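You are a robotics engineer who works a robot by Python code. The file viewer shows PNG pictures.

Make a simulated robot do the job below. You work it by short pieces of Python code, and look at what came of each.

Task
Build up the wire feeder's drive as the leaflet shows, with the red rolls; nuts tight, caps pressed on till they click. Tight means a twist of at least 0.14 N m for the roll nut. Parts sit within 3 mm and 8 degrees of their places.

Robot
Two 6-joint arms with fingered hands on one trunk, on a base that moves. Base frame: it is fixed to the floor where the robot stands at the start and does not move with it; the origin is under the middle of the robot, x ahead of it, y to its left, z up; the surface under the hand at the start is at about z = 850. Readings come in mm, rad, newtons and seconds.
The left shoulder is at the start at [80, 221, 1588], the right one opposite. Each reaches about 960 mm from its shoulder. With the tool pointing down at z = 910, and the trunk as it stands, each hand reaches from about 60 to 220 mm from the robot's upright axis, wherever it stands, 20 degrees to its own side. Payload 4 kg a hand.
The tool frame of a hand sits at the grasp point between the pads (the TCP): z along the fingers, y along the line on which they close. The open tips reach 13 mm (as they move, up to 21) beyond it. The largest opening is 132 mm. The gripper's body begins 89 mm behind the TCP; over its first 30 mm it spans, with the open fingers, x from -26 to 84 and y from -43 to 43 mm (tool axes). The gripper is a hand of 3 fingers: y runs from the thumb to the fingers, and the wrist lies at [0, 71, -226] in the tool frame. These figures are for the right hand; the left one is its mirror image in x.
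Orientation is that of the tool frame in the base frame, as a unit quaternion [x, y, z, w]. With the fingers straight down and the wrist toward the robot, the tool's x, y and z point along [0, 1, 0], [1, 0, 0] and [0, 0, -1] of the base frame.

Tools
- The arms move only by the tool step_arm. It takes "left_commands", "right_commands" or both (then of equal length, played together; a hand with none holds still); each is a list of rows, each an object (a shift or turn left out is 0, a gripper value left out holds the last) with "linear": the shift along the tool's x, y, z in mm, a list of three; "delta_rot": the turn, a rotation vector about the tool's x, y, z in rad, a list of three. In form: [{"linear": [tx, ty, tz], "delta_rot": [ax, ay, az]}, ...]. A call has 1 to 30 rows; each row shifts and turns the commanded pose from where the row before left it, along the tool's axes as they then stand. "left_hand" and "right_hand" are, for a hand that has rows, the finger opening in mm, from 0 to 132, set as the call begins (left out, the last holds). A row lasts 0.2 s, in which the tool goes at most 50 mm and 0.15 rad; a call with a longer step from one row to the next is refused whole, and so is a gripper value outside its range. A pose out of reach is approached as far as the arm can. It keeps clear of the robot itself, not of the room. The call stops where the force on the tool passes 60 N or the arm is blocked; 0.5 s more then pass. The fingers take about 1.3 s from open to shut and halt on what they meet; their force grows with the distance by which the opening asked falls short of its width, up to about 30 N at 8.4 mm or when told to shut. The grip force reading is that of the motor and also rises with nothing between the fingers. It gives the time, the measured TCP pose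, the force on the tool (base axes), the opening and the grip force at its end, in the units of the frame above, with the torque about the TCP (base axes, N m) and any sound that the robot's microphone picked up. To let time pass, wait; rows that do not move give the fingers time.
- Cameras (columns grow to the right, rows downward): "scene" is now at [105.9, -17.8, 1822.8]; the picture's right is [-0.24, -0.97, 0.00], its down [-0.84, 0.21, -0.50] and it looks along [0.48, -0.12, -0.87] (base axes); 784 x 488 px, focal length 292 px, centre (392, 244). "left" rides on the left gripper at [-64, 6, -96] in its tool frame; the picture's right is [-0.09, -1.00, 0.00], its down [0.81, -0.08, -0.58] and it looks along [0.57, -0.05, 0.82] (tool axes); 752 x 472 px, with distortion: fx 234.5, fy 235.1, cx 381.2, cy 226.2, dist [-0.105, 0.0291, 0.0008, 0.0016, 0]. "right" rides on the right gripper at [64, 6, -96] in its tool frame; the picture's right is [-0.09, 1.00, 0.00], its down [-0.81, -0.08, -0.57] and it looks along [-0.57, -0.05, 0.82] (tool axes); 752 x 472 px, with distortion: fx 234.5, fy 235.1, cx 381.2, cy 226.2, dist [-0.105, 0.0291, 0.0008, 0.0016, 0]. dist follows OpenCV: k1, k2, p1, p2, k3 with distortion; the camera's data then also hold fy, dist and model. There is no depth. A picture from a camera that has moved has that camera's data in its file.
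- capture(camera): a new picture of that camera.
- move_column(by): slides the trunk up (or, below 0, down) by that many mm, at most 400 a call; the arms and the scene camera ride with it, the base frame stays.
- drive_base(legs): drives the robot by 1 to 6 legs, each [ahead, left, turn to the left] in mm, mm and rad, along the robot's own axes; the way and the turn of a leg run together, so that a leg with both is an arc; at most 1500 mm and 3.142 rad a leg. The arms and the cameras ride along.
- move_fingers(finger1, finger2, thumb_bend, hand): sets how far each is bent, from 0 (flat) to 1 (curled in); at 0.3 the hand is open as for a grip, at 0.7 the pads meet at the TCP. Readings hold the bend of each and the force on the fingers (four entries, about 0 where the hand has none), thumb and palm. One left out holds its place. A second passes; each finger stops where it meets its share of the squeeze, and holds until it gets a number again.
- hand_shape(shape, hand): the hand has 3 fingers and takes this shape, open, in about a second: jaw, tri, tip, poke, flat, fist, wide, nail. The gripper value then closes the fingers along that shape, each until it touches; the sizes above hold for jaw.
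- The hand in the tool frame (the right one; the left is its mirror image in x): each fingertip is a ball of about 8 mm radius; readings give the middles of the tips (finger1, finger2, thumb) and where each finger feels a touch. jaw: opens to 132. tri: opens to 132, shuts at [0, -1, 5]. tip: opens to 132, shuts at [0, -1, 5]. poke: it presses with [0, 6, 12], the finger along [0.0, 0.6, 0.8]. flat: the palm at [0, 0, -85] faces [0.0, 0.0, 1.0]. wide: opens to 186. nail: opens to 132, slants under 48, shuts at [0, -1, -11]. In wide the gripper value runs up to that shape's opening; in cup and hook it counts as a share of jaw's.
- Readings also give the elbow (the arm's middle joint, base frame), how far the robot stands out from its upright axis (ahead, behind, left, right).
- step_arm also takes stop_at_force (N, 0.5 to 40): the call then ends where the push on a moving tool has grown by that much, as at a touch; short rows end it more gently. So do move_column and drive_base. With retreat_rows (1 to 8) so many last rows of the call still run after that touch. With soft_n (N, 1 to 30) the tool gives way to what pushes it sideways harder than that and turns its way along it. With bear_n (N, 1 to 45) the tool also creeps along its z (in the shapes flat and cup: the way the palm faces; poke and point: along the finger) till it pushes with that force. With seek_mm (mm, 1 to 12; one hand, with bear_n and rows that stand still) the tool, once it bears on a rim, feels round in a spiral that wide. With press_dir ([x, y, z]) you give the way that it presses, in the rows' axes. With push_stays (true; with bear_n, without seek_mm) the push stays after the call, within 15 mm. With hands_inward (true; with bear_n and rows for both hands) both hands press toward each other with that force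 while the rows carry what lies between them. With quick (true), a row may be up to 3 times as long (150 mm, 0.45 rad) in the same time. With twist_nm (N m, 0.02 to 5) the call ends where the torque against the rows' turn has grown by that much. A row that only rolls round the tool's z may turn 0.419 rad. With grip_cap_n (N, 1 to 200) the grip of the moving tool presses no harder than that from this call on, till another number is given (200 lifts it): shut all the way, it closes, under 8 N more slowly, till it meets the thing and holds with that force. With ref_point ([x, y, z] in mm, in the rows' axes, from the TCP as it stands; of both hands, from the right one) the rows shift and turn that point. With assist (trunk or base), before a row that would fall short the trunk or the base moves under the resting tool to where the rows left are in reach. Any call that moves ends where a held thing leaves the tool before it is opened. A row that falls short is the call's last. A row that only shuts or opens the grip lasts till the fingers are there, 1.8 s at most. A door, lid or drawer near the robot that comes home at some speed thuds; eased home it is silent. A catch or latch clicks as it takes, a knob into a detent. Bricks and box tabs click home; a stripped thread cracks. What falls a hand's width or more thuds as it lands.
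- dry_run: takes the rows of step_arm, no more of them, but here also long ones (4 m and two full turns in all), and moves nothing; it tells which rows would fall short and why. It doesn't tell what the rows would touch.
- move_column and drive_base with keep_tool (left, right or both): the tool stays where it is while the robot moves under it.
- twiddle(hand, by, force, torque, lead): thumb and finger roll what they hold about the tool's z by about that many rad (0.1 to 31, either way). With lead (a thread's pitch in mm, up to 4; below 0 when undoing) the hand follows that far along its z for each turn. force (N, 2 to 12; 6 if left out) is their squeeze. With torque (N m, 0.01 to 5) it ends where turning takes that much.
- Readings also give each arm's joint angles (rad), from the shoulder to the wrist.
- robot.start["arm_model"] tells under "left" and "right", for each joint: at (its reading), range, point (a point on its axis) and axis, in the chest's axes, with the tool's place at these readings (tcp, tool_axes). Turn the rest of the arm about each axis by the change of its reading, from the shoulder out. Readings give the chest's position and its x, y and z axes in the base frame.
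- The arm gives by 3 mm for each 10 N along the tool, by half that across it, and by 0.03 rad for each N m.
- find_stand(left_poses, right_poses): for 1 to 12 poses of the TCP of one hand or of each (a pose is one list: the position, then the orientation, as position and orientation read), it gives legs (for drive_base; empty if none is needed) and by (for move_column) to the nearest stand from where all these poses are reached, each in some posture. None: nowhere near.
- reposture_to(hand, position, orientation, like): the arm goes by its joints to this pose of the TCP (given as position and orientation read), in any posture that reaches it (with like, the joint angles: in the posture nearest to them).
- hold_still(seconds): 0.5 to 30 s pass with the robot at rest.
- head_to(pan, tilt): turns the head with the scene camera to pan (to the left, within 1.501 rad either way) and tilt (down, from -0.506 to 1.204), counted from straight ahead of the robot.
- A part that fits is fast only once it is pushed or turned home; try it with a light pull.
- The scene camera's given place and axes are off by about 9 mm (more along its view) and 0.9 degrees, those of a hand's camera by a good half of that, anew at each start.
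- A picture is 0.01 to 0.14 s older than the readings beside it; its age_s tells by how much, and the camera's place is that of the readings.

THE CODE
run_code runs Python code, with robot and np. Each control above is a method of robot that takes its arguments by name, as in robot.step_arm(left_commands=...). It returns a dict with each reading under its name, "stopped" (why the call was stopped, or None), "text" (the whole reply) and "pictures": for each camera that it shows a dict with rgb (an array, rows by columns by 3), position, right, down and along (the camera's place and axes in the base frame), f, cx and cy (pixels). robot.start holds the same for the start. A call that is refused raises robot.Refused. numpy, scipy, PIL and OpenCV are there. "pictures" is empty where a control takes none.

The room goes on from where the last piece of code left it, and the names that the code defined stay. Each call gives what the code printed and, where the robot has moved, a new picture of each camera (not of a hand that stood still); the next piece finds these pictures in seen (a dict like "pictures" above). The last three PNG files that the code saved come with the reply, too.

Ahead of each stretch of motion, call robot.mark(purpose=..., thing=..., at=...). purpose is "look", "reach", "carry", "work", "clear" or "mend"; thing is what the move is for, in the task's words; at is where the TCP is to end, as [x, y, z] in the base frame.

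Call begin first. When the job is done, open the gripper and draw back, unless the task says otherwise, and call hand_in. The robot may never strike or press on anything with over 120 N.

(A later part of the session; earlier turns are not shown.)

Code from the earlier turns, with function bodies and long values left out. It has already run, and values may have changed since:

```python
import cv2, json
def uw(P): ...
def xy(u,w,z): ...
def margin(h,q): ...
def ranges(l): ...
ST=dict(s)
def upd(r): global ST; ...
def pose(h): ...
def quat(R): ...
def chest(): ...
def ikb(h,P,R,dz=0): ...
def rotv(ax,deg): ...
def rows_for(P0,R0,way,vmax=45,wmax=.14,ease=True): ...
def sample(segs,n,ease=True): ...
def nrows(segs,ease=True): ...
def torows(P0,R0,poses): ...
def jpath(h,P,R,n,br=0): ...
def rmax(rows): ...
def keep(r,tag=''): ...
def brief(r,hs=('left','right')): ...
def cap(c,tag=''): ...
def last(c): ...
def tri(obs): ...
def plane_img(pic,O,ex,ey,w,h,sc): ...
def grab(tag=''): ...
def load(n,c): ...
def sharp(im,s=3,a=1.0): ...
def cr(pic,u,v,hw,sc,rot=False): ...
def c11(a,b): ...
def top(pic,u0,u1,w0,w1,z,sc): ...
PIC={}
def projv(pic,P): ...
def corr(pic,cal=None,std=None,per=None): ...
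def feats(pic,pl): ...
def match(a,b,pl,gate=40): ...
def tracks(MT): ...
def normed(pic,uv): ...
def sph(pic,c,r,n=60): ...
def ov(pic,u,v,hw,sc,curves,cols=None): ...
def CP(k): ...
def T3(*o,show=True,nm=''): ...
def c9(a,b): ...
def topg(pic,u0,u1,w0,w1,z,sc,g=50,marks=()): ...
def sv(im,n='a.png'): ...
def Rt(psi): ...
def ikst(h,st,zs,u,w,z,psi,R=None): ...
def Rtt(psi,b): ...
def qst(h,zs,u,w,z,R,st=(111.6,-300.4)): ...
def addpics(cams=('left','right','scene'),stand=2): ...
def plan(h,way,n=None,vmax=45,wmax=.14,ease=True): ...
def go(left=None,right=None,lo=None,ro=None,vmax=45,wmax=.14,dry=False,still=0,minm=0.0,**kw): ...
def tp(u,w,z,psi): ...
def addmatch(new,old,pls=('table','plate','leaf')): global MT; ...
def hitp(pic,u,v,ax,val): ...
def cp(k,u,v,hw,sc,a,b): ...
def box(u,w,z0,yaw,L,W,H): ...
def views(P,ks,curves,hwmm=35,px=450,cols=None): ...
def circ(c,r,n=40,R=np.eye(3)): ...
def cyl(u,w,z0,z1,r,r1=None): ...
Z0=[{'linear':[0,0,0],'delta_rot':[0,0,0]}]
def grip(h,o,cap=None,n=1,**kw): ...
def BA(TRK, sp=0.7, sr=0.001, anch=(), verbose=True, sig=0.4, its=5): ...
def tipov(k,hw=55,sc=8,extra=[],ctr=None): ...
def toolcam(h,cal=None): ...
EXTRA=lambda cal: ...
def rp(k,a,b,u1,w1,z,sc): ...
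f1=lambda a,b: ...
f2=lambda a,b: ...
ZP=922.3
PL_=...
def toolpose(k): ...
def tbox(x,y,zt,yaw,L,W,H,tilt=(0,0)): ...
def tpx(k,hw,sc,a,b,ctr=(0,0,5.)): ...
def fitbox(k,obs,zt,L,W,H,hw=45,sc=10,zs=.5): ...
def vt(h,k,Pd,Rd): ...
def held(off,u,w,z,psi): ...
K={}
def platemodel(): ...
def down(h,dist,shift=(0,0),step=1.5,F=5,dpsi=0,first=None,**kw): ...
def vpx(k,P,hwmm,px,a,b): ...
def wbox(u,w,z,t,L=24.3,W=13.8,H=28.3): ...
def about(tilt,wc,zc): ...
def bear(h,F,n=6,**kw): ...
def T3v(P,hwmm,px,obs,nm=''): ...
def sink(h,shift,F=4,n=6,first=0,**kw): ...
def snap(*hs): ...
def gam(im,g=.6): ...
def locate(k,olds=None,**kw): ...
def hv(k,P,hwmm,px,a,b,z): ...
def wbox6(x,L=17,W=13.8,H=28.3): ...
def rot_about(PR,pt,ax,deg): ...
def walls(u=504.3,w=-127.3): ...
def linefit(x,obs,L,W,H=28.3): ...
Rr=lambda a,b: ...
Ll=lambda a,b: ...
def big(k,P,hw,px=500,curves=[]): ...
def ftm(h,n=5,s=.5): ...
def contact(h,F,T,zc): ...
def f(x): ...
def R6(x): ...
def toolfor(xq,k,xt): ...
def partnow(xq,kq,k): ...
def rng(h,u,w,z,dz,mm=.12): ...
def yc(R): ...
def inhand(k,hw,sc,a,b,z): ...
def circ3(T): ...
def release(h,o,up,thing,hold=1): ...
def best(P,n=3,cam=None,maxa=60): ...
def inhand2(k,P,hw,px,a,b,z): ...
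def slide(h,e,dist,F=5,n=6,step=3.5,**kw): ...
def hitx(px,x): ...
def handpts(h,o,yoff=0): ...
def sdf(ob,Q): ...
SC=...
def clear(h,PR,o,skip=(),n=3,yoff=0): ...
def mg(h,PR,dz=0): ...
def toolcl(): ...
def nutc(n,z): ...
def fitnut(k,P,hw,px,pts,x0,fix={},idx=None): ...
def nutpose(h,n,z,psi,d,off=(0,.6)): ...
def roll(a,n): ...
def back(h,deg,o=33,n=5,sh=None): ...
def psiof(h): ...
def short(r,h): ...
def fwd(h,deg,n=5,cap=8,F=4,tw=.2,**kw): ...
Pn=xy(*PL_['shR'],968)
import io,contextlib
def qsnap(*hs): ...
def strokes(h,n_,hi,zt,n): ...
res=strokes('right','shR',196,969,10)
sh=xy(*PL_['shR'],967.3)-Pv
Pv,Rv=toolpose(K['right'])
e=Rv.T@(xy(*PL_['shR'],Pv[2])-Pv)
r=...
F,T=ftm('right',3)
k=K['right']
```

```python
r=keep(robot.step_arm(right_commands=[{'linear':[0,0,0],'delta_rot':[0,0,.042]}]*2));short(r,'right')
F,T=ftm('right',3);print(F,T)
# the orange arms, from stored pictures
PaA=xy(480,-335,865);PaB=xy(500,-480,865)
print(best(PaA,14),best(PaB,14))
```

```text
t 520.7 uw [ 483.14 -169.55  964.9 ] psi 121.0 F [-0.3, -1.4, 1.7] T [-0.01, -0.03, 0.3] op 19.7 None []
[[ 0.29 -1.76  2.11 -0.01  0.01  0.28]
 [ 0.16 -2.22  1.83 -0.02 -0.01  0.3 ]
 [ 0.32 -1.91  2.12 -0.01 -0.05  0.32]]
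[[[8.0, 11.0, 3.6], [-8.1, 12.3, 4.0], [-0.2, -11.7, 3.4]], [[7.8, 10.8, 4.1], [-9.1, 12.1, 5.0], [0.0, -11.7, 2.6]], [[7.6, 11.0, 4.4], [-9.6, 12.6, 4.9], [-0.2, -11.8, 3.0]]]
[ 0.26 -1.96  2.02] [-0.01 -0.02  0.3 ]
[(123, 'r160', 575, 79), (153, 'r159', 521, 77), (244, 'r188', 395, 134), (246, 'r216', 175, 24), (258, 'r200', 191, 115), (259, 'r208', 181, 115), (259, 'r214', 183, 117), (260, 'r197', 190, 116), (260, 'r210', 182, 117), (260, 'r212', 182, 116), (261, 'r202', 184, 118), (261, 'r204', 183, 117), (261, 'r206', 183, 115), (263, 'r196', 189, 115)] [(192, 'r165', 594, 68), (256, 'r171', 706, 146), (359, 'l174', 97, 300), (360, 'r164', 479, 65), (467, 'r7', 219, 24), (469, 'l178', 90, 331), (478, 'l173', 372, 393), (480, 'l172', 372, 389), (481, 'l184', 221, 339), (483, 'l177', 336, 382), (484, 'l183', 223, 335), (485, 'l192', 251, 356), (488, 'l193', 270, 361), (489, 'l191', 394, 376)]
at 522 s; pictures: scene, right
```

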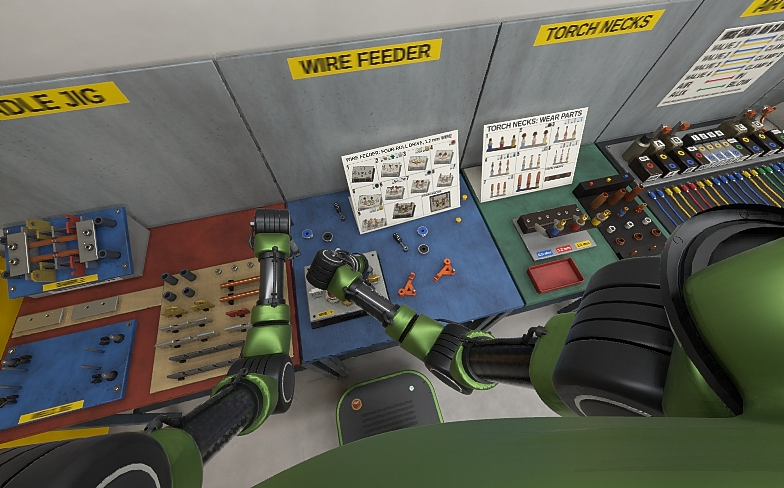

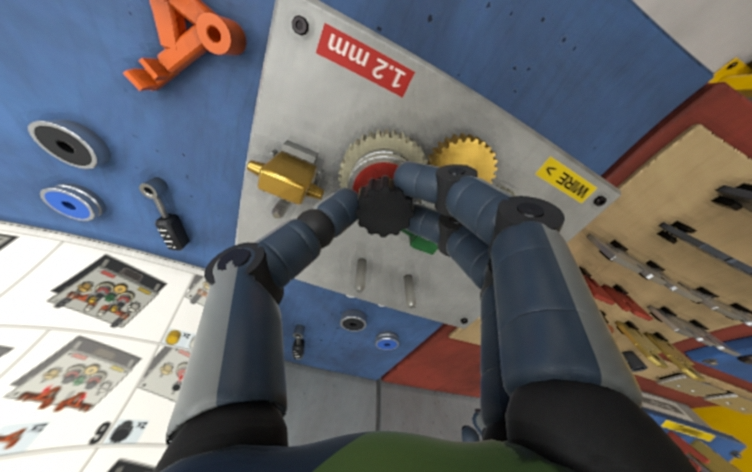

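```python
SC['nutR']=('c',*PL_['shR'],947,970,14)
a=np.hstack([big(k_,PaA,65,640) for k_ in('r159','r188','r196')])
b=np.hstack([big(k_,PaB,65,640) for k_ in('r165','r164','r171')])
sv(np.vstack([a,b]))
```

```text
at 522 s; pictures: a.png
```

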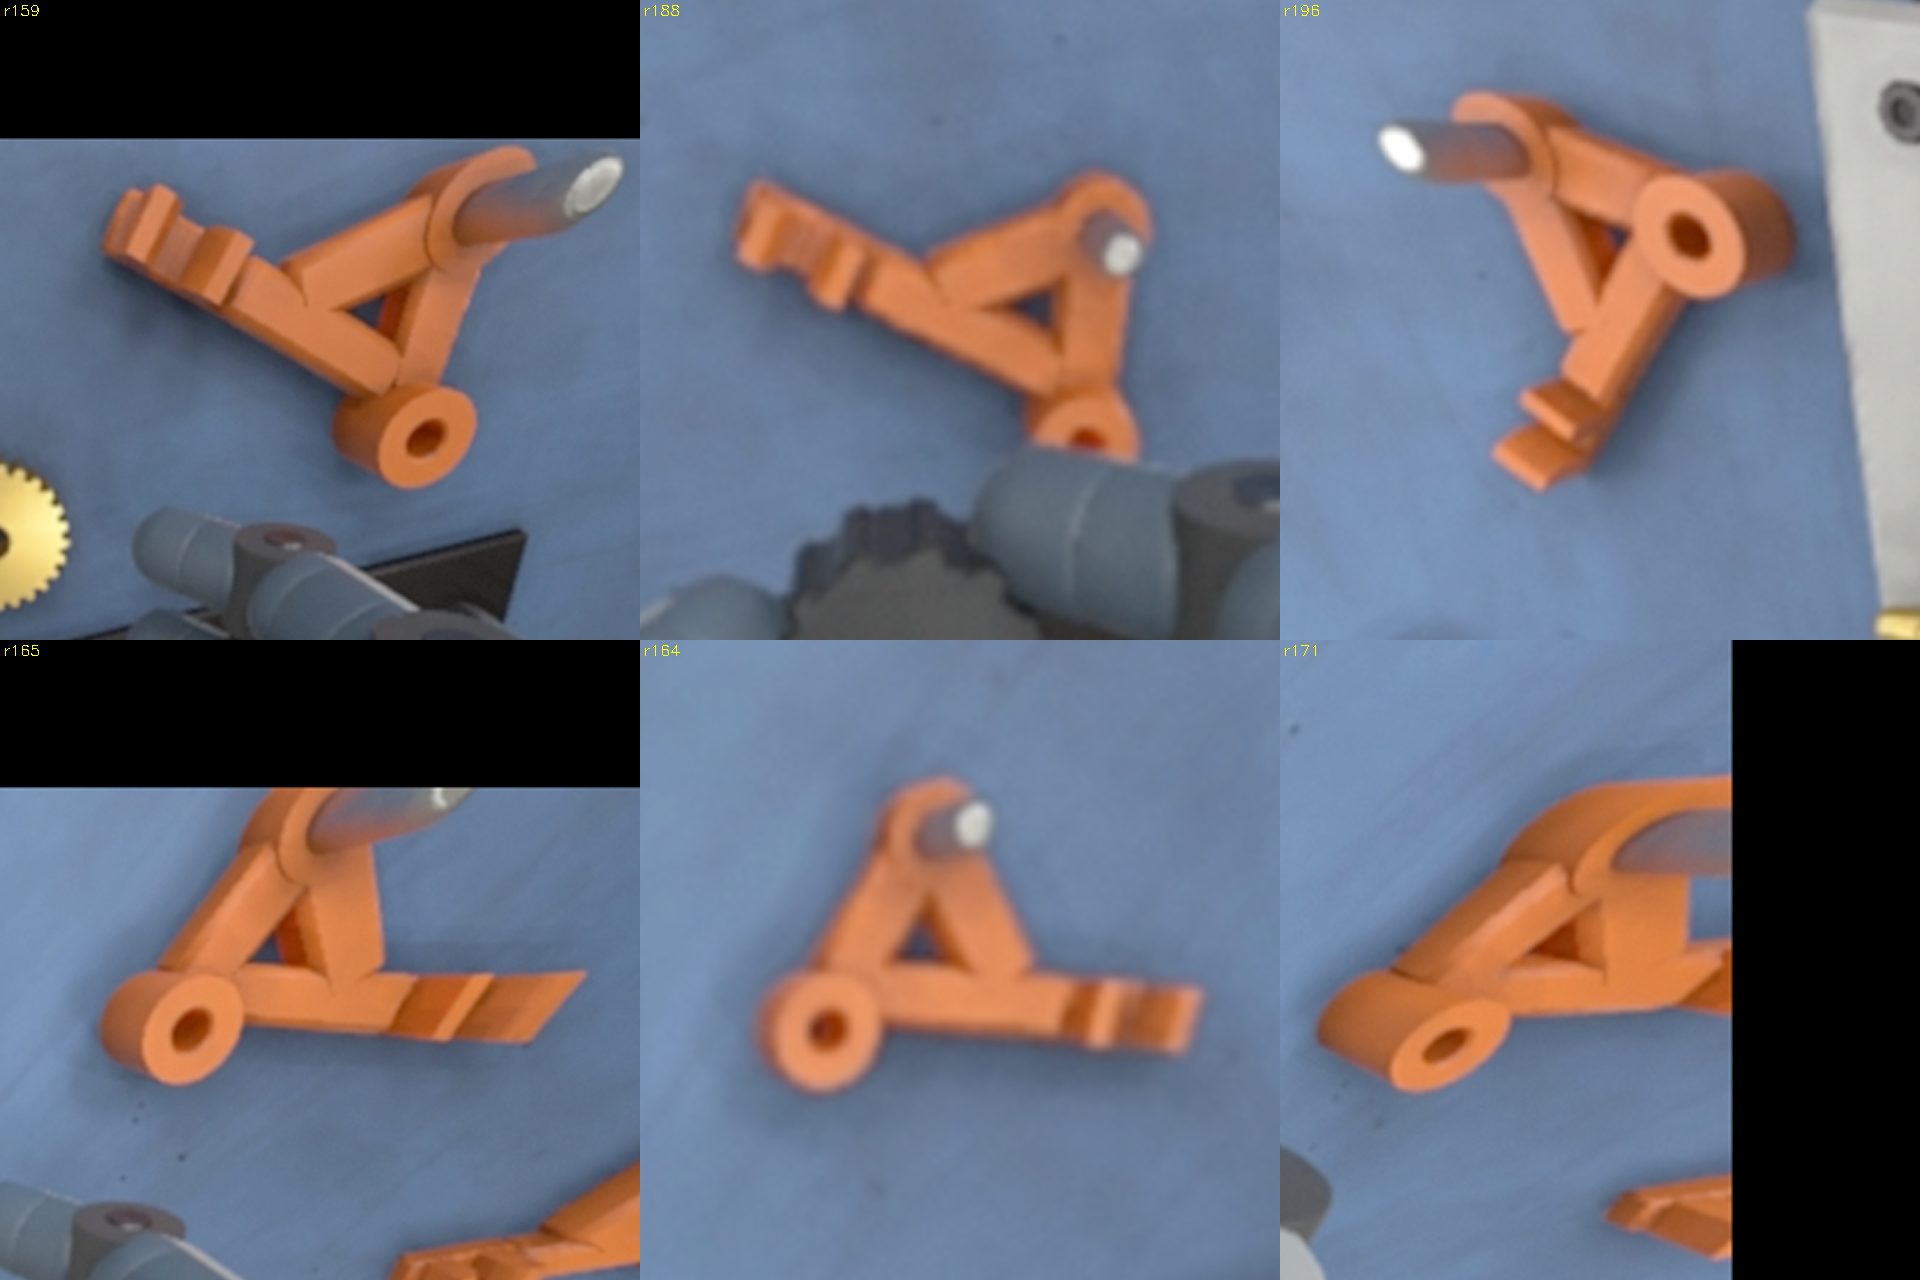

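```python
AA={}
AA['boss']=T3v(PaA,65,640,[('r159',426,437),('r188',1087,441),('r196',1688,235)],'bossA')
AA['axle']=T3v(PaA,65,640,[('r159',595,183),('r188',1121,254),('r196',1402,148)],'axleA')
AA['po']=T3v(PaA,65,640,[('r159',152,222),('r188',757,235),('r196',1522,468)],'poA')
AA['pi']=T3v(PaA,65,640,[('r159',228,270),('r188',838,280),('r196',1552,417)],'piA')
AB={}
AB['boss']=T3v(PaB,65,640,[('r165',192,1029),('r164',828,1029),('r171',1445,1044)],'bossB')
AB['axle']=T3v(PaB,65,640,[('r164',972,824),('r165',452,795)],'axleB')
AB['po']=T3v(PaB,65,640,[('r165',555,1007),('r164',1188,1020)],'poB')
AB['pi']=T3v(PaB,65,640,[('r165',467,1008),('r164',1103,1015)],'piB')
for A_ in(AA,AB):
    d=(A_['po']-A_['pi'])[:2];d2=((A_['po']+A_['pi'])/2-A_['boss'])[:2];e=(A_['axle']-A_['boss'])[:2]
    print('bar dir',np.degrees(np.arctan2(d[1],d[0])),'gap',np.linalg.norm(d),'fork',np.linalg.norm(d2),np.degrees(np.arctan2(d2[1],d2[0])),'axle',np.linalg.norm(e),np.degrees(np.arctan2(e[1],e[0])))
sv(np.hstack([topg(CP('r188'),430,540,-390,-280,863,7,10),topg(CP('r164'),450,560,-530,-420,863,7,10)]))
im=PIC['r171']['rgb'][285:410,320:450];im2=PIC['r174']['rgb'][340:450,330:450]
sv(np.hstack([cv2.resize(im[::-1,::-1],(900,865),interpolation=cv2.INTER_CUBIC),cv2.resize(PIC['r186']['rgb'][80:260,0:300][::-1,::-1],(1000,865),interpolation=cv2.INTER_CUBIC)]),'b.png')
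```

```text
bossA [ 459.04 -305.56  872.36] [0.33, 0.47, 0.36]
axleA [ 448.59 -345.68  886.49] [0.42, 0.21, 0.28]
poA [ 514.69 -361.9   870.34] [0.59, 0.31, 0.38]
piA [ 501.4  -349.83  870.39] [0.7, 0.48, 0.4]
bossB [ 528.45 -494.79  872.56] [0.07, 0.04, 0.03]
axleB [ 488.46 -501.1   887.21] [1.13, 1.13]
poB [ 476.99 -433.65  871.03] [0.07, 0.07]
piB [ 488.73 -450.07  873.01] [0.27, 0.27]
bar dir -42.25011443659646 gap 17.955912611206355 fork 70.2230353160328 -45.746122314004616 axle 41.4569066928694 -104.60311924206118
bar dir 125.54901812447642 gap 20.183136319363786 fork 69.8551077469541 130.7415752160098 axle 40.48089214614626 -171.03078716432495
at 522 s; pictures: a.png, b.png
```

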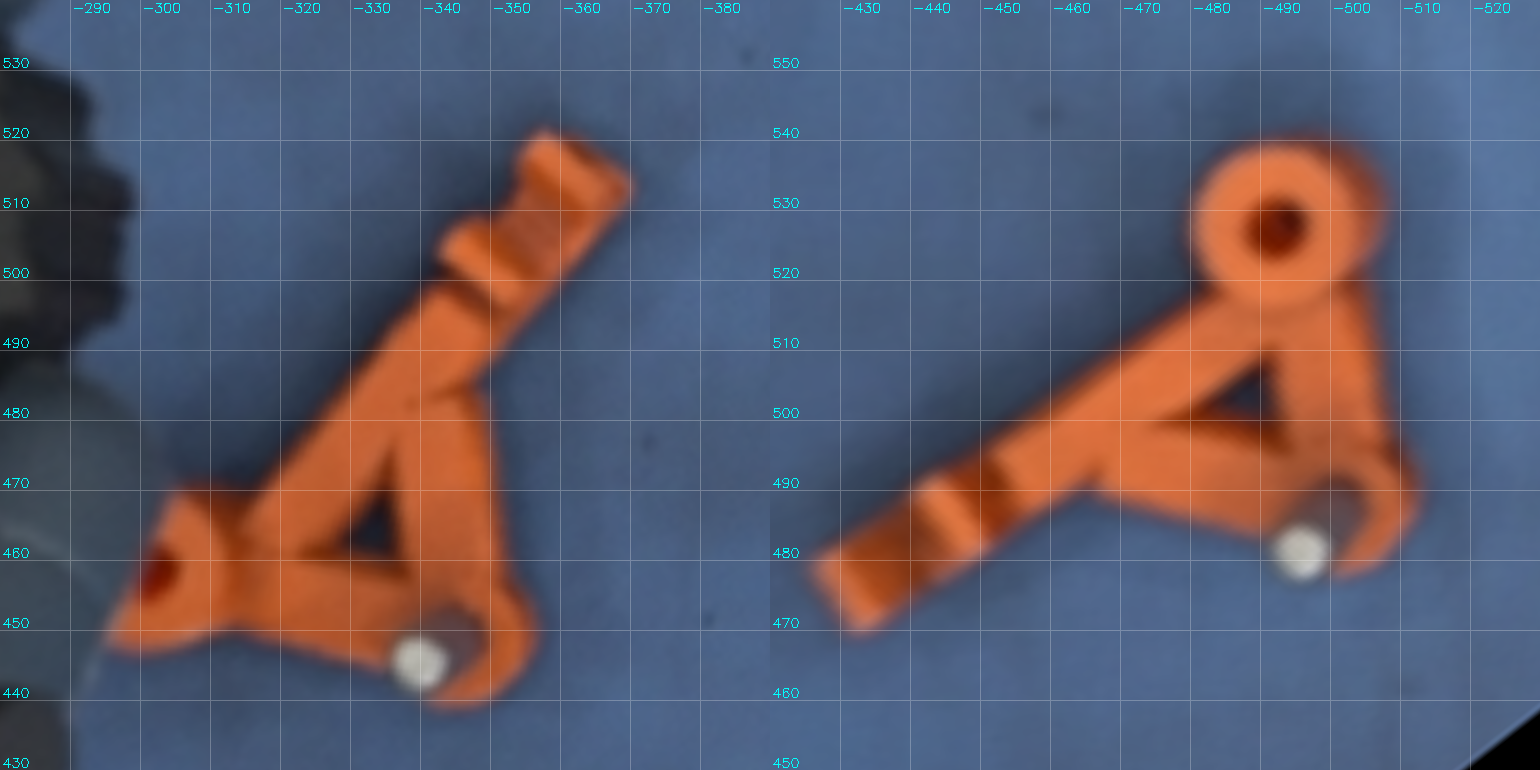

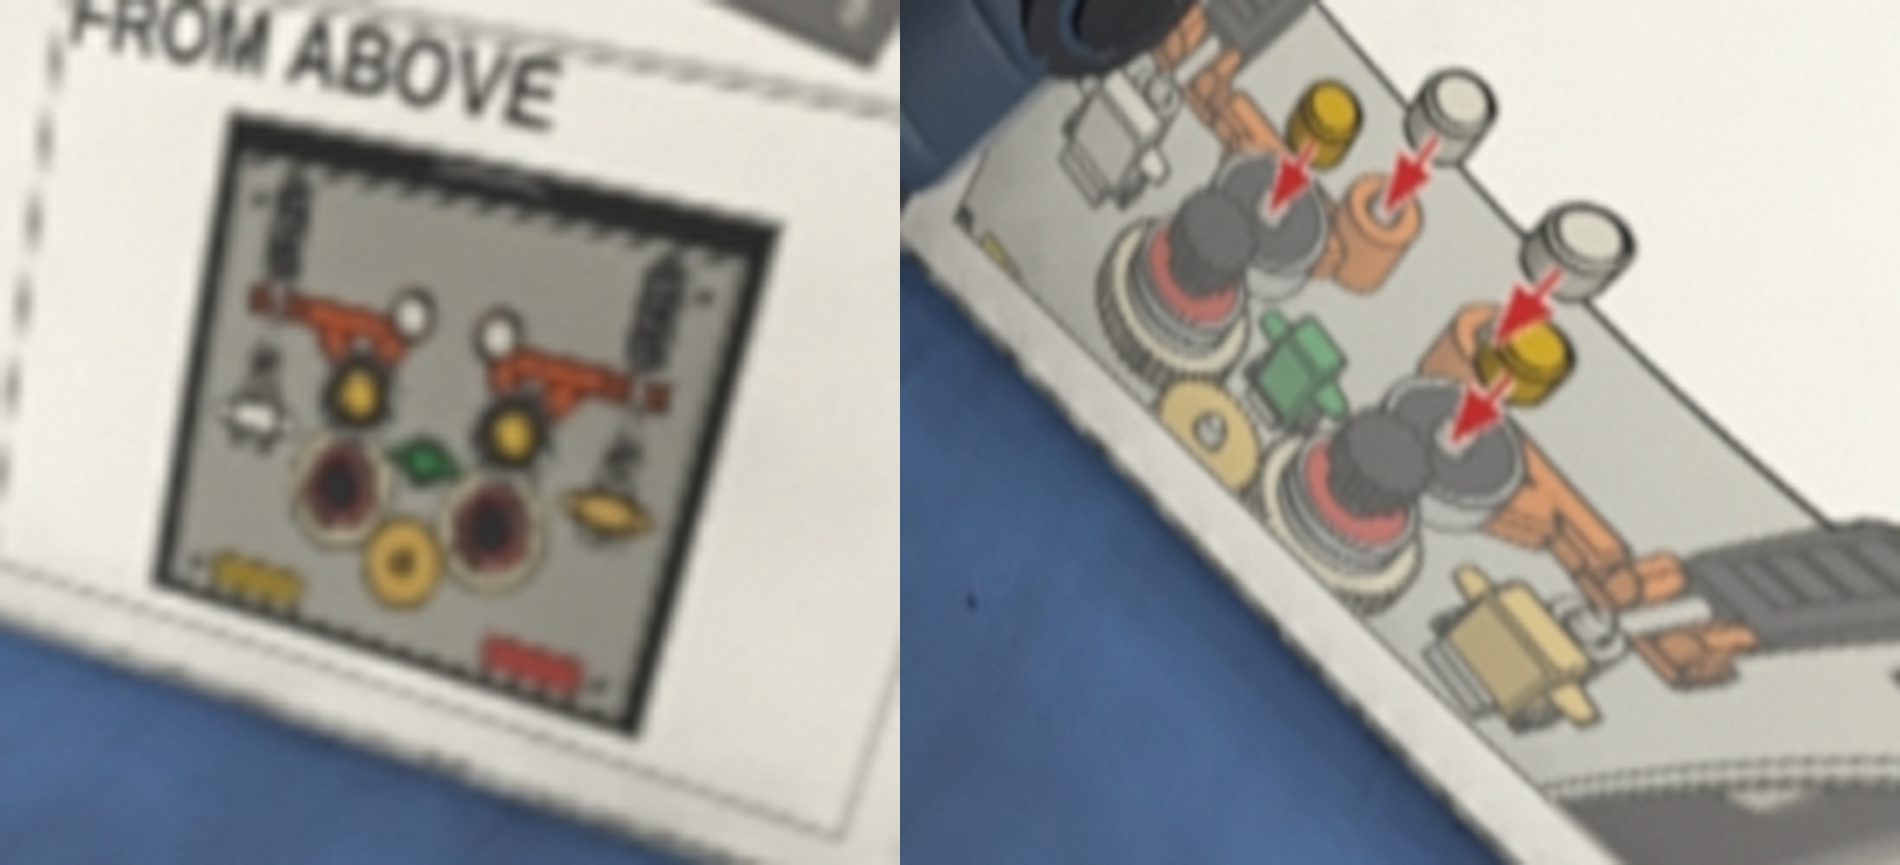

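```python
def armobs(n,b,fd,side,z0):
    """b: boss (u,w); fd: direction boss->fork; side +1 if the axle lies counter-clockwise of the fork"""
    e=lambda a:np.array([np.cos(np.radians(a)),np.sin(np.radians(a))]);b=np.array(b[:2]);bd=fd-side*6.3;ad=fd+side*58.6
    o=b+e(bd+side*90)*7.7;ax=b+41*e(ad);j=o+e(bd)*40;d=ax-j
    return {n+'boss':('c',*b,z0,z0+21,11.8),n+'bar':('b',*(o+e(bd)*43),z0,z0+12,bd,78,12),n+'st1':('b',*((b+ax)/2),z0,z0+12,ad,41,12),
      n+'st2':('b',*((ax+j)/2),z0,z0+12,np.degrees(np.arctan2(d[1],d[0])),np.linalg.norm(d),12),n+'ab':('c',*ax,z0,z0+13,10.5),n+'ax':('c',*ax,z0,z0+35.3,4),
      n+'pi':('b',*(o+e(bd)*60.5),z0,z0+19.5,bd,4,12),n+'po':('b',*(o+e(bd)*79),z0,z0+19.5,bd,4,12)}
def obcurves(D):
    c=[]
    for ob in D.values():
        if ob[0]=='c':c+=[circ(xy(ob[1],ob[2],ob[4]),ob[5])]
        elif ob[0]=='b':c+=[box(ob[1],ob[2],ob[3],ob[5],ob[6],ob[7],ob[4]-ob[3])[1]]
    return c
DA=armobs('A',AA['boss'],-45.9,-1,851.5);DB=armobs('B',AB['boss'],130.6,1,851.5);SC.update(DA);SC.update(DB)
sv(np.vstack([np.hstack([big(k_,PaA,65,640,obcurves(DA)) for k_ in('r159','r188','r196')]),np.hstack([big(k_,PaB,65,640,obcurves(DB)) for k_ in('r165','r164','r171')])]))
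for p_ in(155,160,165,170,175):print('A',p_,clear('right',tp(*AA['boss'][:2],871.3,p_),18,('Aboss',),2,-2),clear('right',tp(*AA['boss'][:2],871.3,p_),36,('Aboss',),2,-2),mg('right',tp(*AA['boss'][:2],871.3,p_)),mg('right',tp(*AA['boss'][:2],990,p_)),'| place',clear('right',tp(*PL_['pivR'],942,p_-50.4),30,('pivR',),2),mg('right',tp(*PL_['pivR'],942,p_-50.4)),mg('right',tp(*PL_['pivR'],990,p_-50.4)))
for p_ in(270,275,280,285,290):print('B',p_,clear('right',tp(*AB['boss'][:2],871.3,p_),18,('Bboss',),2,-2),mg('right',tp(*AB['boss'][:2],871.3,p_)),mg('right',tp(*AB['boss'][:2],990,p_)),'| place',clear('right',tp(*PL_['pivL'],942,p_-34.3),30,('pivL',),2),mg('right',tp(*PL_['pivL'],942,p_-34.3)),mg('right',tp(*PL_['pivL'],990,p_-34.3)))
```

```text
A 155 [(-0.3, 'Abar'), (2.3, 'Ast1')] [(1.7, 'Abar'), (6.8, 'Ast2')] 0.95 0.64 | place [(-2.9, 'pivL'), (7.3, 'plate')] 0.32 0.2
A 160 [(1.1, 'Abar'), (1.4, 'Ast1')] [(3.9, 'Abar'), (9.0, 'Ast2')] 0.84 0.63 | place [(-3.2, 'pivL'), (7.3, 'plate')] 0.36 0.24
A 165 [(0.5, 'Ast1'), (2.4, 'Abar')] [(6.0, 'Abar'), (9.2, 'Ast1')] 0.73 0.54 | place [(-2.3, 'pivL'), (7.3, 'plate')] 0.41 0.29
A 170 [(-0.5, 'Ast1'), (3.1, 'Abar')] [(8.0, 'Abar'), (8.1, 'Ast1')] 0.61 0.44 | place [(-0.3, 'pivL'), (7.3, 'plate')] 0.45 0.33
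A 175 [(-1.5, 'Ast1'), (2.0, 'Abar')] [(6.8, 'Ast1'), (10.0, 'Abar')] 0.47 0.33 | place [(2.4, 'pivL'), (7.3, 'plate')] 0.5 0.38
B 270 [(-1.5, 'Bst1'), (2.0, 'Bbar')] 0.4 0.1 | place [(2.2, 'pivR'), (7.3, 'plate')] 0.46 0.4
B 275 [(-0.4, 'Bst1'), (3.2, 'Bbar')] 0.36 0.05 | place [(-0.4, 'pivR'), (7.3, 'plate')] 0.58 0.51
B 280 [(0.6, 'Bst1'), (2.4, 'Bbar')] 0.32 0.01 | place [(-2.4, 'pivR'), (7.3, 'plate')] 0.69 0.61
B 285 [(1.0, 'Bbar'), (1.5, 'Bst1')] 0.29 -0.04 | place [(-3.2, 'pivR'), (7.3, 'plate')] 0.79 0.71
B 290 [(-0.4, 'Bbar'), (2.3, 'Bst1')] 0.26 -0.08 | place [(-2.9, 'pivR'), (7.3, 'plate')] 0.88 0.8
at 522 s; pictures: a.png
```

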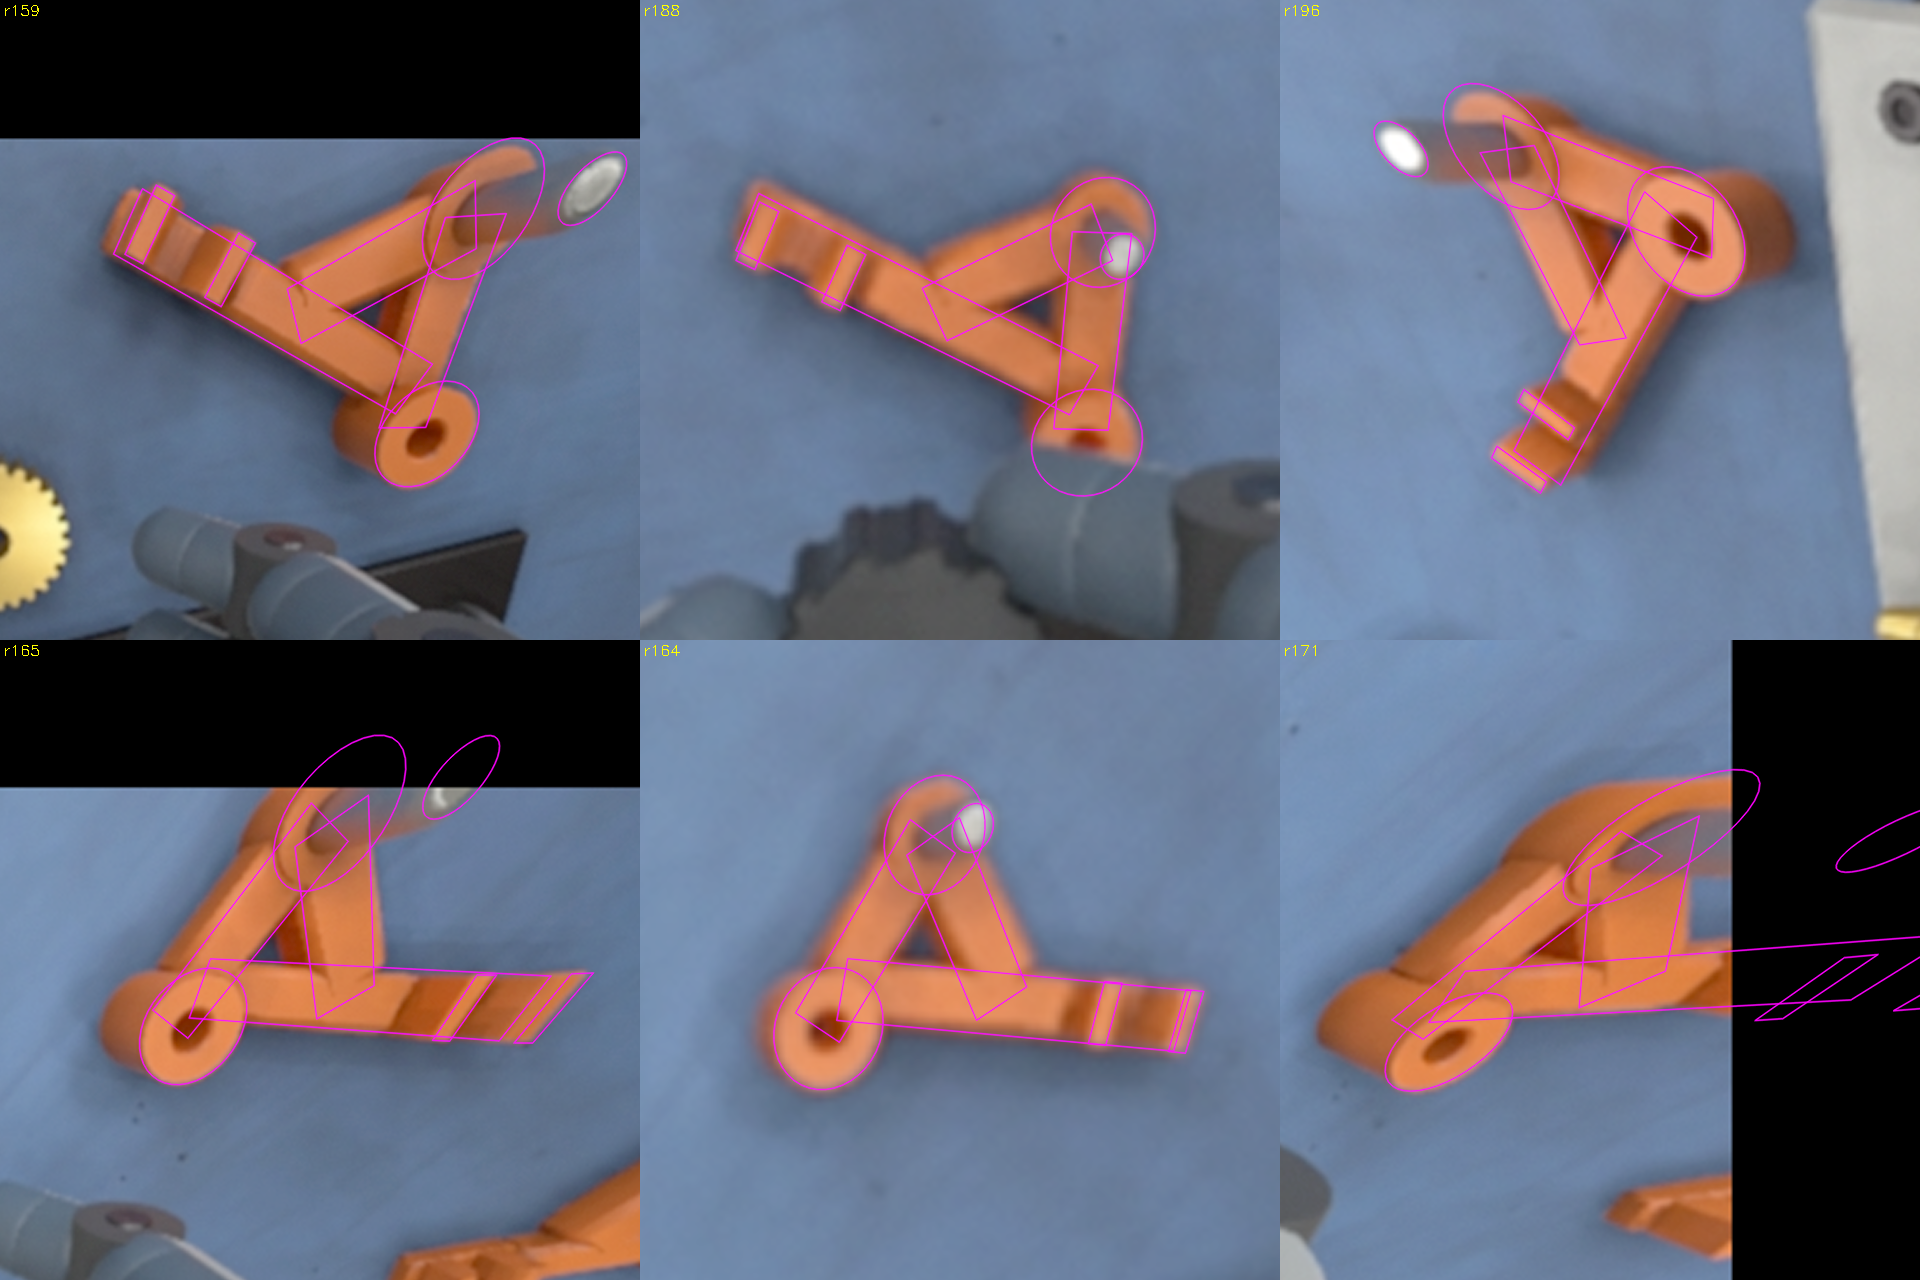

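```python
DR=armobs('R',PL_['pivR'],-96.3,-1,ZP);DL=armobs('L',PL_['pivL'],96.3,1,ZP)
def heldpose(u,w,z,psi,y=1.7): return held((0,y),u,w,z,psi)
for p_ in(163,167,171):
    print('A',p_,'pick',clear('right',heldpose(*AA['boss'][:2],871.5,p_),17,('Aboss',),2),[(z,o,clear('right',heldpose(*PL_['pivR'],z,p_-50.4),o,('pivR','plate'),1)[0]) for z in(942.3,947) for o in(17,24)])
SC.update(DR)
for p_ in(274,278,282):
    print('B',p_,'pick',clear('right',heldpose(*AB['boss'][:2],871.5,p_),17,('Bboss',),2),[(z,o,clear('right',heldpose(*PL_['pivL'],z,p_-34.3),o,('pivL','plate'),1)[0]) for z in(942.3,947) for o in(17,24)])
for k_ in DR:SC.pop(k_)
```

```text
A 163 pick [(0.8, 'Ast1'), (1.7, 'Abar')] [(942.3, 17, (3.0, 'pivL')), (942.3, 24, (0.2, 'pivL')), (947, 17, (5.6, 'pivL')), (947, 24, (3.5, 'pivL'))]
A 167 pick [(0.0, 'Ast1'), (2.7, 'Abar')] [(942.3, 17, (3.2, 'pivL')), (942.3, 24, (0.8, 'pivL')), (947, 17, (5.8, 'pivL')), (947, 24, (3.9, 'pivL'))]
A 171 pick [(-0.8, 'Ast1'), (2.8, 'Abar')] [(942.3, 17, (3.8, 'pivL')), (942.3, 24, (1.8, 'pivL')), (947, 17, (6.3, 'pivL')), (947, 24, (4.5, 'pivL'))]
B 274 pick [(-0.7, 'Bst1'), (2.8, 'Bbar')] [(942.3, 17, (1.3, 'Rboss')), (942.3, 24, (-1.2, 'Rboss')), (947, 17, (4.0, 'Rboss')), (947, 24, (1.5, 'Rboss'))]
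B 278 pick [(0.1, 'Bst1'), (2.6, 'Bbar')] [(942.3, 17, (1.2, 'Rboss')), (942.3, 24, (-1.3, 'Rboss')), (947, 17, (4.1, 'Rboss')), (947, 24, (1.6, 'Rboss'))]
B 282 pick [(0.8, 'Bst1'), (1.6, 'Bbar')] [(942.3, 17, (1.4, 'Rboss')), (942.3, 24, (-1.2, 'Rboss')), (947, 17, (4.4, 'Rboss')), (947, 24, (1.8, 'Rboss'))]
at 522 s; pictures: none, as the robot has not moved
```

```python
r=release('right',34,30,'roll nut')
Pq,Rq=heldpose(*AA['boss'][:2],905,164)
robot.mark(purpose='reach',thing='right orange arm',at=Pq.tolist())
r=go(right=[tp(468,-255,1000,145),(Pq+[0,0,50],Rt(162)),(Pq,Rq)])
snap('right');k=K['right']
PbA=xy(*AA['boss'])
sv(np.hstack([big(k,PbA,25,800,obcurves(DA)),big(k,PaA,70,800,obcurves(DA))]))
```

```text
stopped: None | t 524.5 | chest [76.1, -157.2, 1578.3]
right [508.7 -58.9 995.5] uw [ 483.01 -170.14  995.5 ] psi 133.2 tilt 0.3 F [0.5, 0.4, 0.4] T [0.0, 0.0, -0.01] open 34.5 grip 0.1
  > right joints allow a turn about the tool's z of: [0.349, -1.396]
stopped: None | t 526.5 | chest [76.1, -157.8, 1578.3]
right [ 517.3 -196.5  903.8] uw [ 460.91 -306.22  903.8 ] psi 176.9 tilt 0.3 F [-0.2, -0.2, -0.7] T [0.01, 0.01, 0.01] open 34.5 grip 0.1
  > right joints allow a turn about the tool's z of: [1.745, -0.349]
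r217 n 208 med 0.09 corr [-0.24  0.59 -0.36] sd [0.4  0.22 0.21] | tool [ 460.56 -304.87  905.2 ] psi 164.1 z-axis [-0.03 -0.13]
at 526 s; pictures: scene, right, a.png
```

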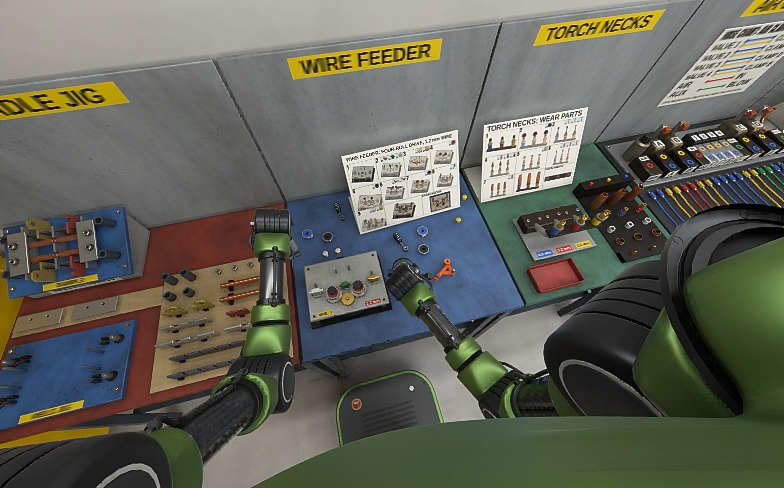

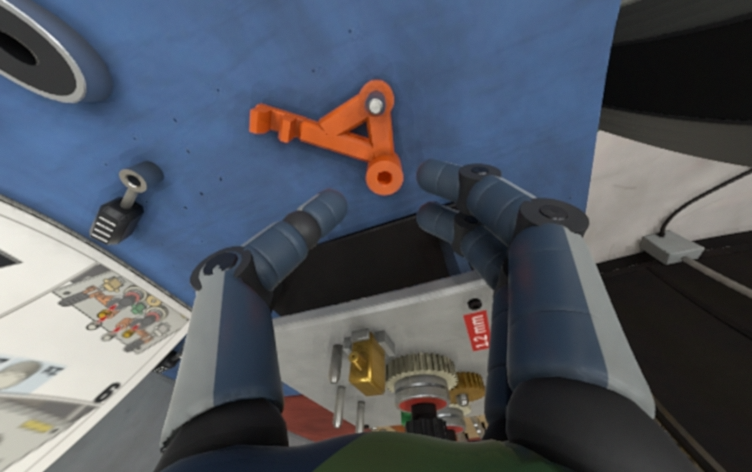

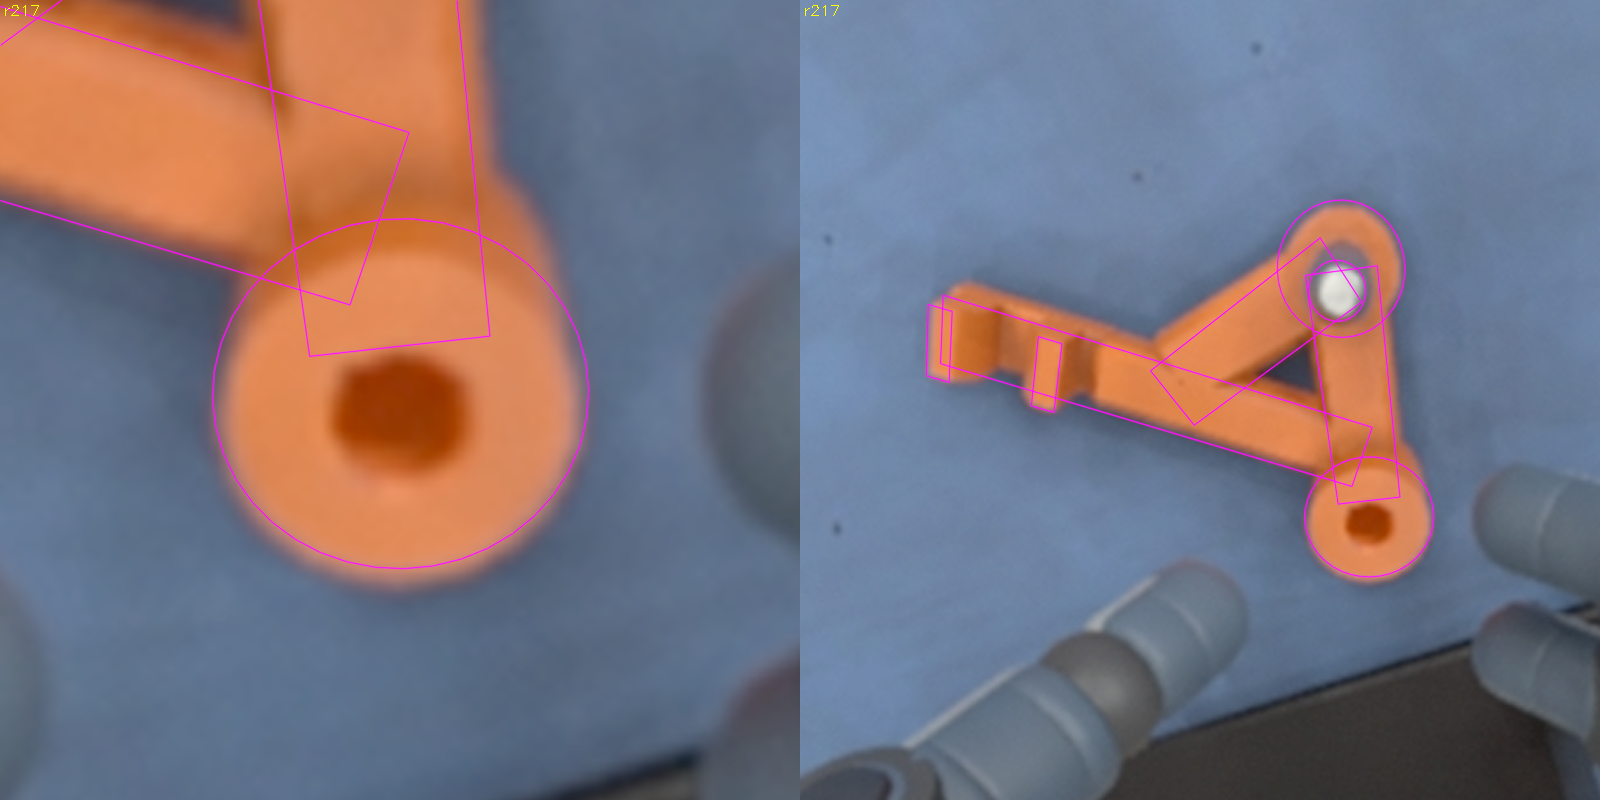

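```python
X=T3(('r217',*vpx('r217',PbA,25,800,400,418)),*[(k_,*vpx(k_,PaA,65,640,a_%640,b_)) for k_,a_,b_ in[('r159',426,437),('r196',1688,235)]])
zb=min(uw(X)[2],873.5);c=hv('r217',PbA,25,800,400,418,zb);print(c)
tR=vt('right','r217',*heldpose(c[0],c[1],871.6,164,1.5))
r=go(right=[tR],vmax=13)
snap('right')
r=grip('right',0,25,n=2)
snap('right');k=K['right'];print(circ3(ST['right_touch']))
sv(np.hstack([gam(tipov(k,45,9,extra=[circ([0,1.5,-1.],11.7)]),.7),big(k,PaA,70,810,obcurves(DA))]))
```

```text
[ 459.26 -305.07  872.99] [0.37, 0.42, 0.08]
[ 459.38 -304.69  872.99]
stopped: None | t 527.6 | chest [75.7, -158.1, 1578.3]
right [ 518.4 -194.6  873. ] uw [ 462.4  -304.61  873.  ] psi 176.9 tilt 0.3 F [0.9, 0.5, 0.0] T [-0.01, 0.02, 0.01] open 34.5 grip 0.1
  > right joints allow a turn about the tool's z of: [2.269, -0.349]
r218 n 189 med 0.06 corr [-0.37  0.38 -0.07] sd [0.16 0.19 0.35] | tool [ 461.51 -303.43  873.22] psi 164.0 z-axis [-0.02  0.38]
stopped: None | t 529.3 | chest [75.9, -158.1, 1578.3]
right [ 518.  -196.9  871.9] uw [ 461.5  -306.77  871.9 ] psi 176.9 tilt 0.3 F [0.6, -0.2, 0.2] T [-0.03, 0.03, 0.0] open 13.1 grip 17.7
  > right joints allow a turn about the tool's z of: [2.269, -0.349]
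  tips [[11.2, 12.8, 4.6], [-11.8, 11.3, 5.1], [-0.7, -15.7, 3.3]] ff [8.2, 8.0, 0.1, 0.0, 15.5, 0.0] [('right_touch', [[8.4, 9.2, 5.1], [-8.4, 6.6, 5.2], [-0.4, -9.2, 2.5]])]
r219 n 190 med 0.06 corr [-2.    0.17  0.03] sd [0.18 0.17 0.33] | tool [ 461.16 -303.62  872.68] psi 163.9 z-axis [-0.03  0.35]
(array([1.  , 1.43]), np.float64(10.726325957228584))
at 529 s; pictures: scene, right, a.png
```

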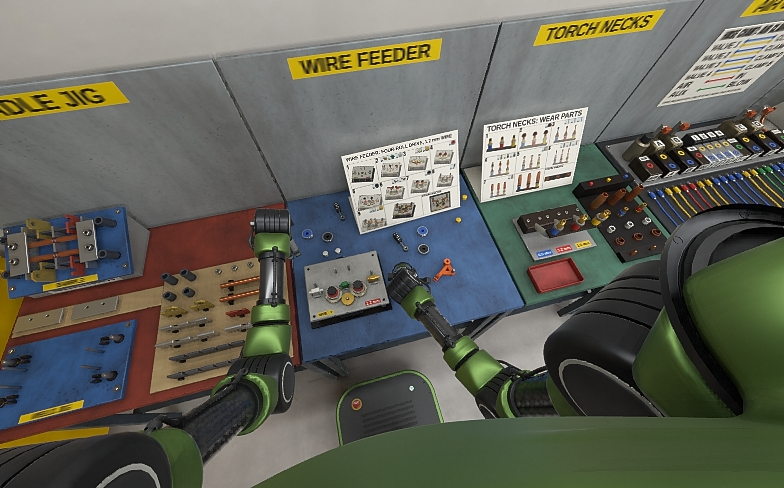

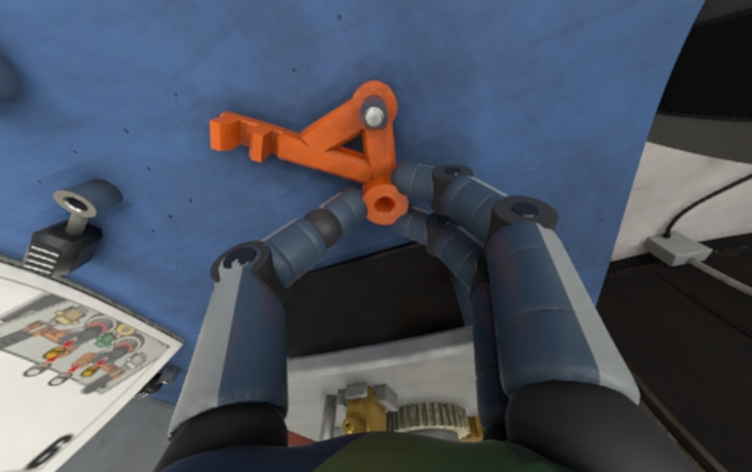

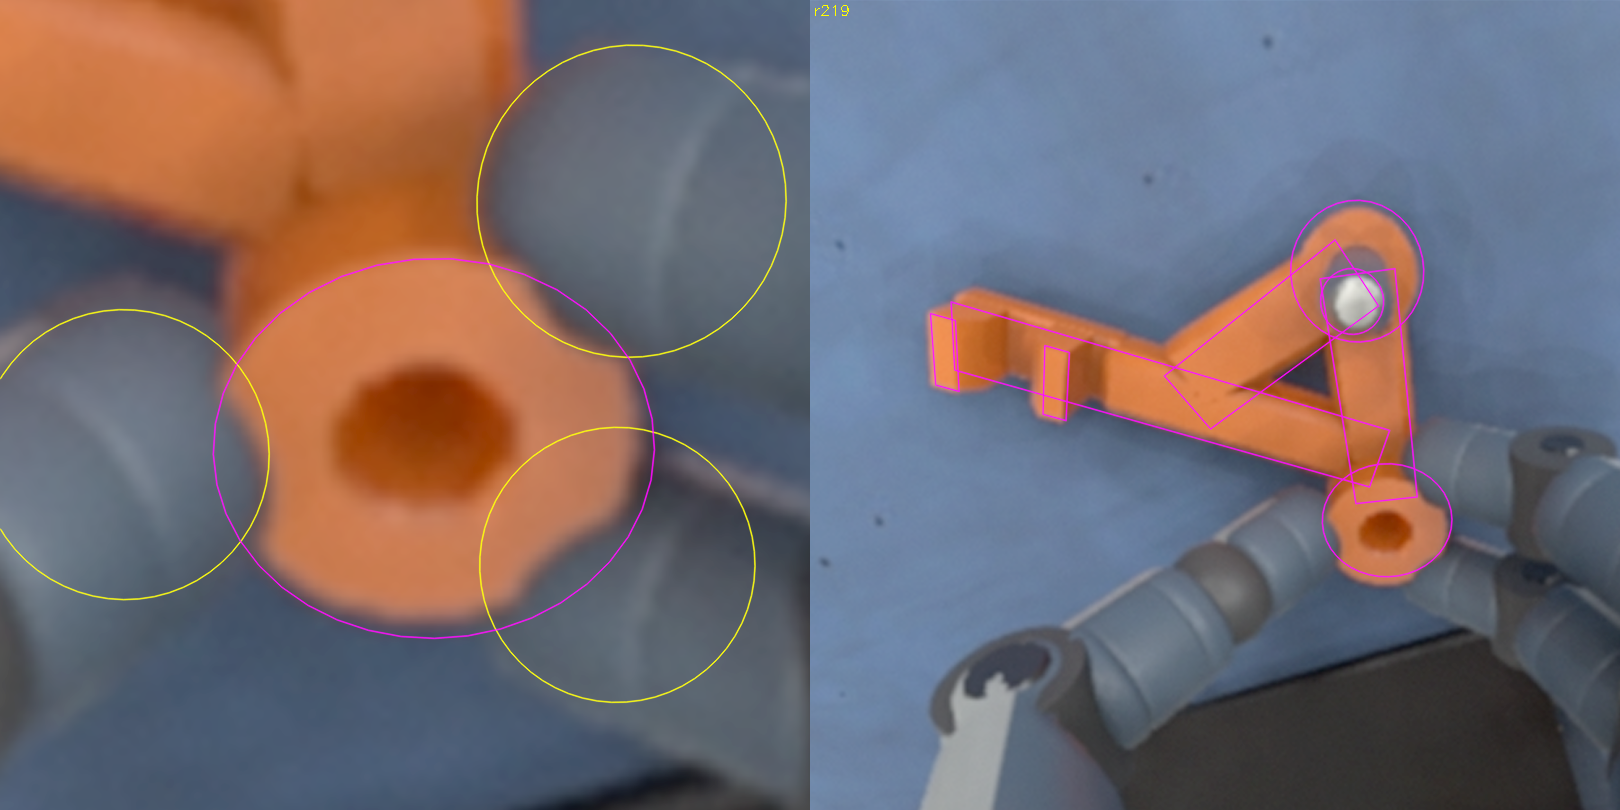

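```python
im=inhand('r219',45,9,424,438,-0.3)
print(type(im))
sv(gam(PIC['r219']['rgb']),'a.png')
print([k for k in PIC.keys()])
```

```text
<class 'numpy.ndarray'>
['l0', 'r0', 's0', 'l7', 'r7', 's7', 'l9', 'r9', 's9', 'l11', 'r11', 's11', 'l100', 'r100', 's100', 'l101', 'r101', 's101', 'l102', 'r102', 's102', 'r103', 'r104', 'l105', 'r105', 's105', 'l106', 'r106', 's106', 'r107', 's107', 'r108', 'l108', 's108', 'r109', 'l109', 's109', 'l110', 's110', 'l111', 'r111', 's111', 'l112', 's112', 'l113', 's113', 'l114', 's114', 'l115', 's115', 'l116', 's116', 'r117', 'l117', 's117', 'r118', 's118', 'r119', 'r120', 'l120', 'r121', 'l121', 'r122', 'r123', 'l123', 'r124', 'r125', 'r126', 'l126', 'r127', 'lt', 'r128', 'r129', 'r130', 'r131', 'r132', 'r133', 'r134', 'r135', 'r136', 'r137', 'r138', 'r139', 'r140', 'r141', 'r142', 'r143', 'r144', 'r145', 'r146', 'r147', 'r148', 'r149', 'r150', 'r151', 'r152', 'r153', 'r154', 'r155', 'r156', 'r157', 'r158', 'r159', 'r160', 'r161', 'r162', 'r163', 'r164', 'r165', 'l165', 'r166', 'l166', 'r167', 'l167', 'r168', 'r169', 'r170', 'l171', 'r171', 'l172', 'l173', 'l174', 'r174', 'l175', 'r175', 'l176', 'l177', 'l178', 'l179', 'l180', 'r181', 'r182', 'l183', 'r183', 'l184', 'l185', 'r186', 'l187', 'l188', 'r188', 'l189', 'l190', 'l191', 'l192', 'l193', 'r194', 'r195', 'r196', 'r197', 'r199', 'r200', 'r201', 'r202', 'r203', 'r204', 'r205', 'r206', 'r207', 'r208', 'r209', 'r210', 'r211', 'r212', 'r213', 'r214', 'r215', 'r216', 'r217', 'r218', 'r219']
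at 529 s; pictures: a.png
```

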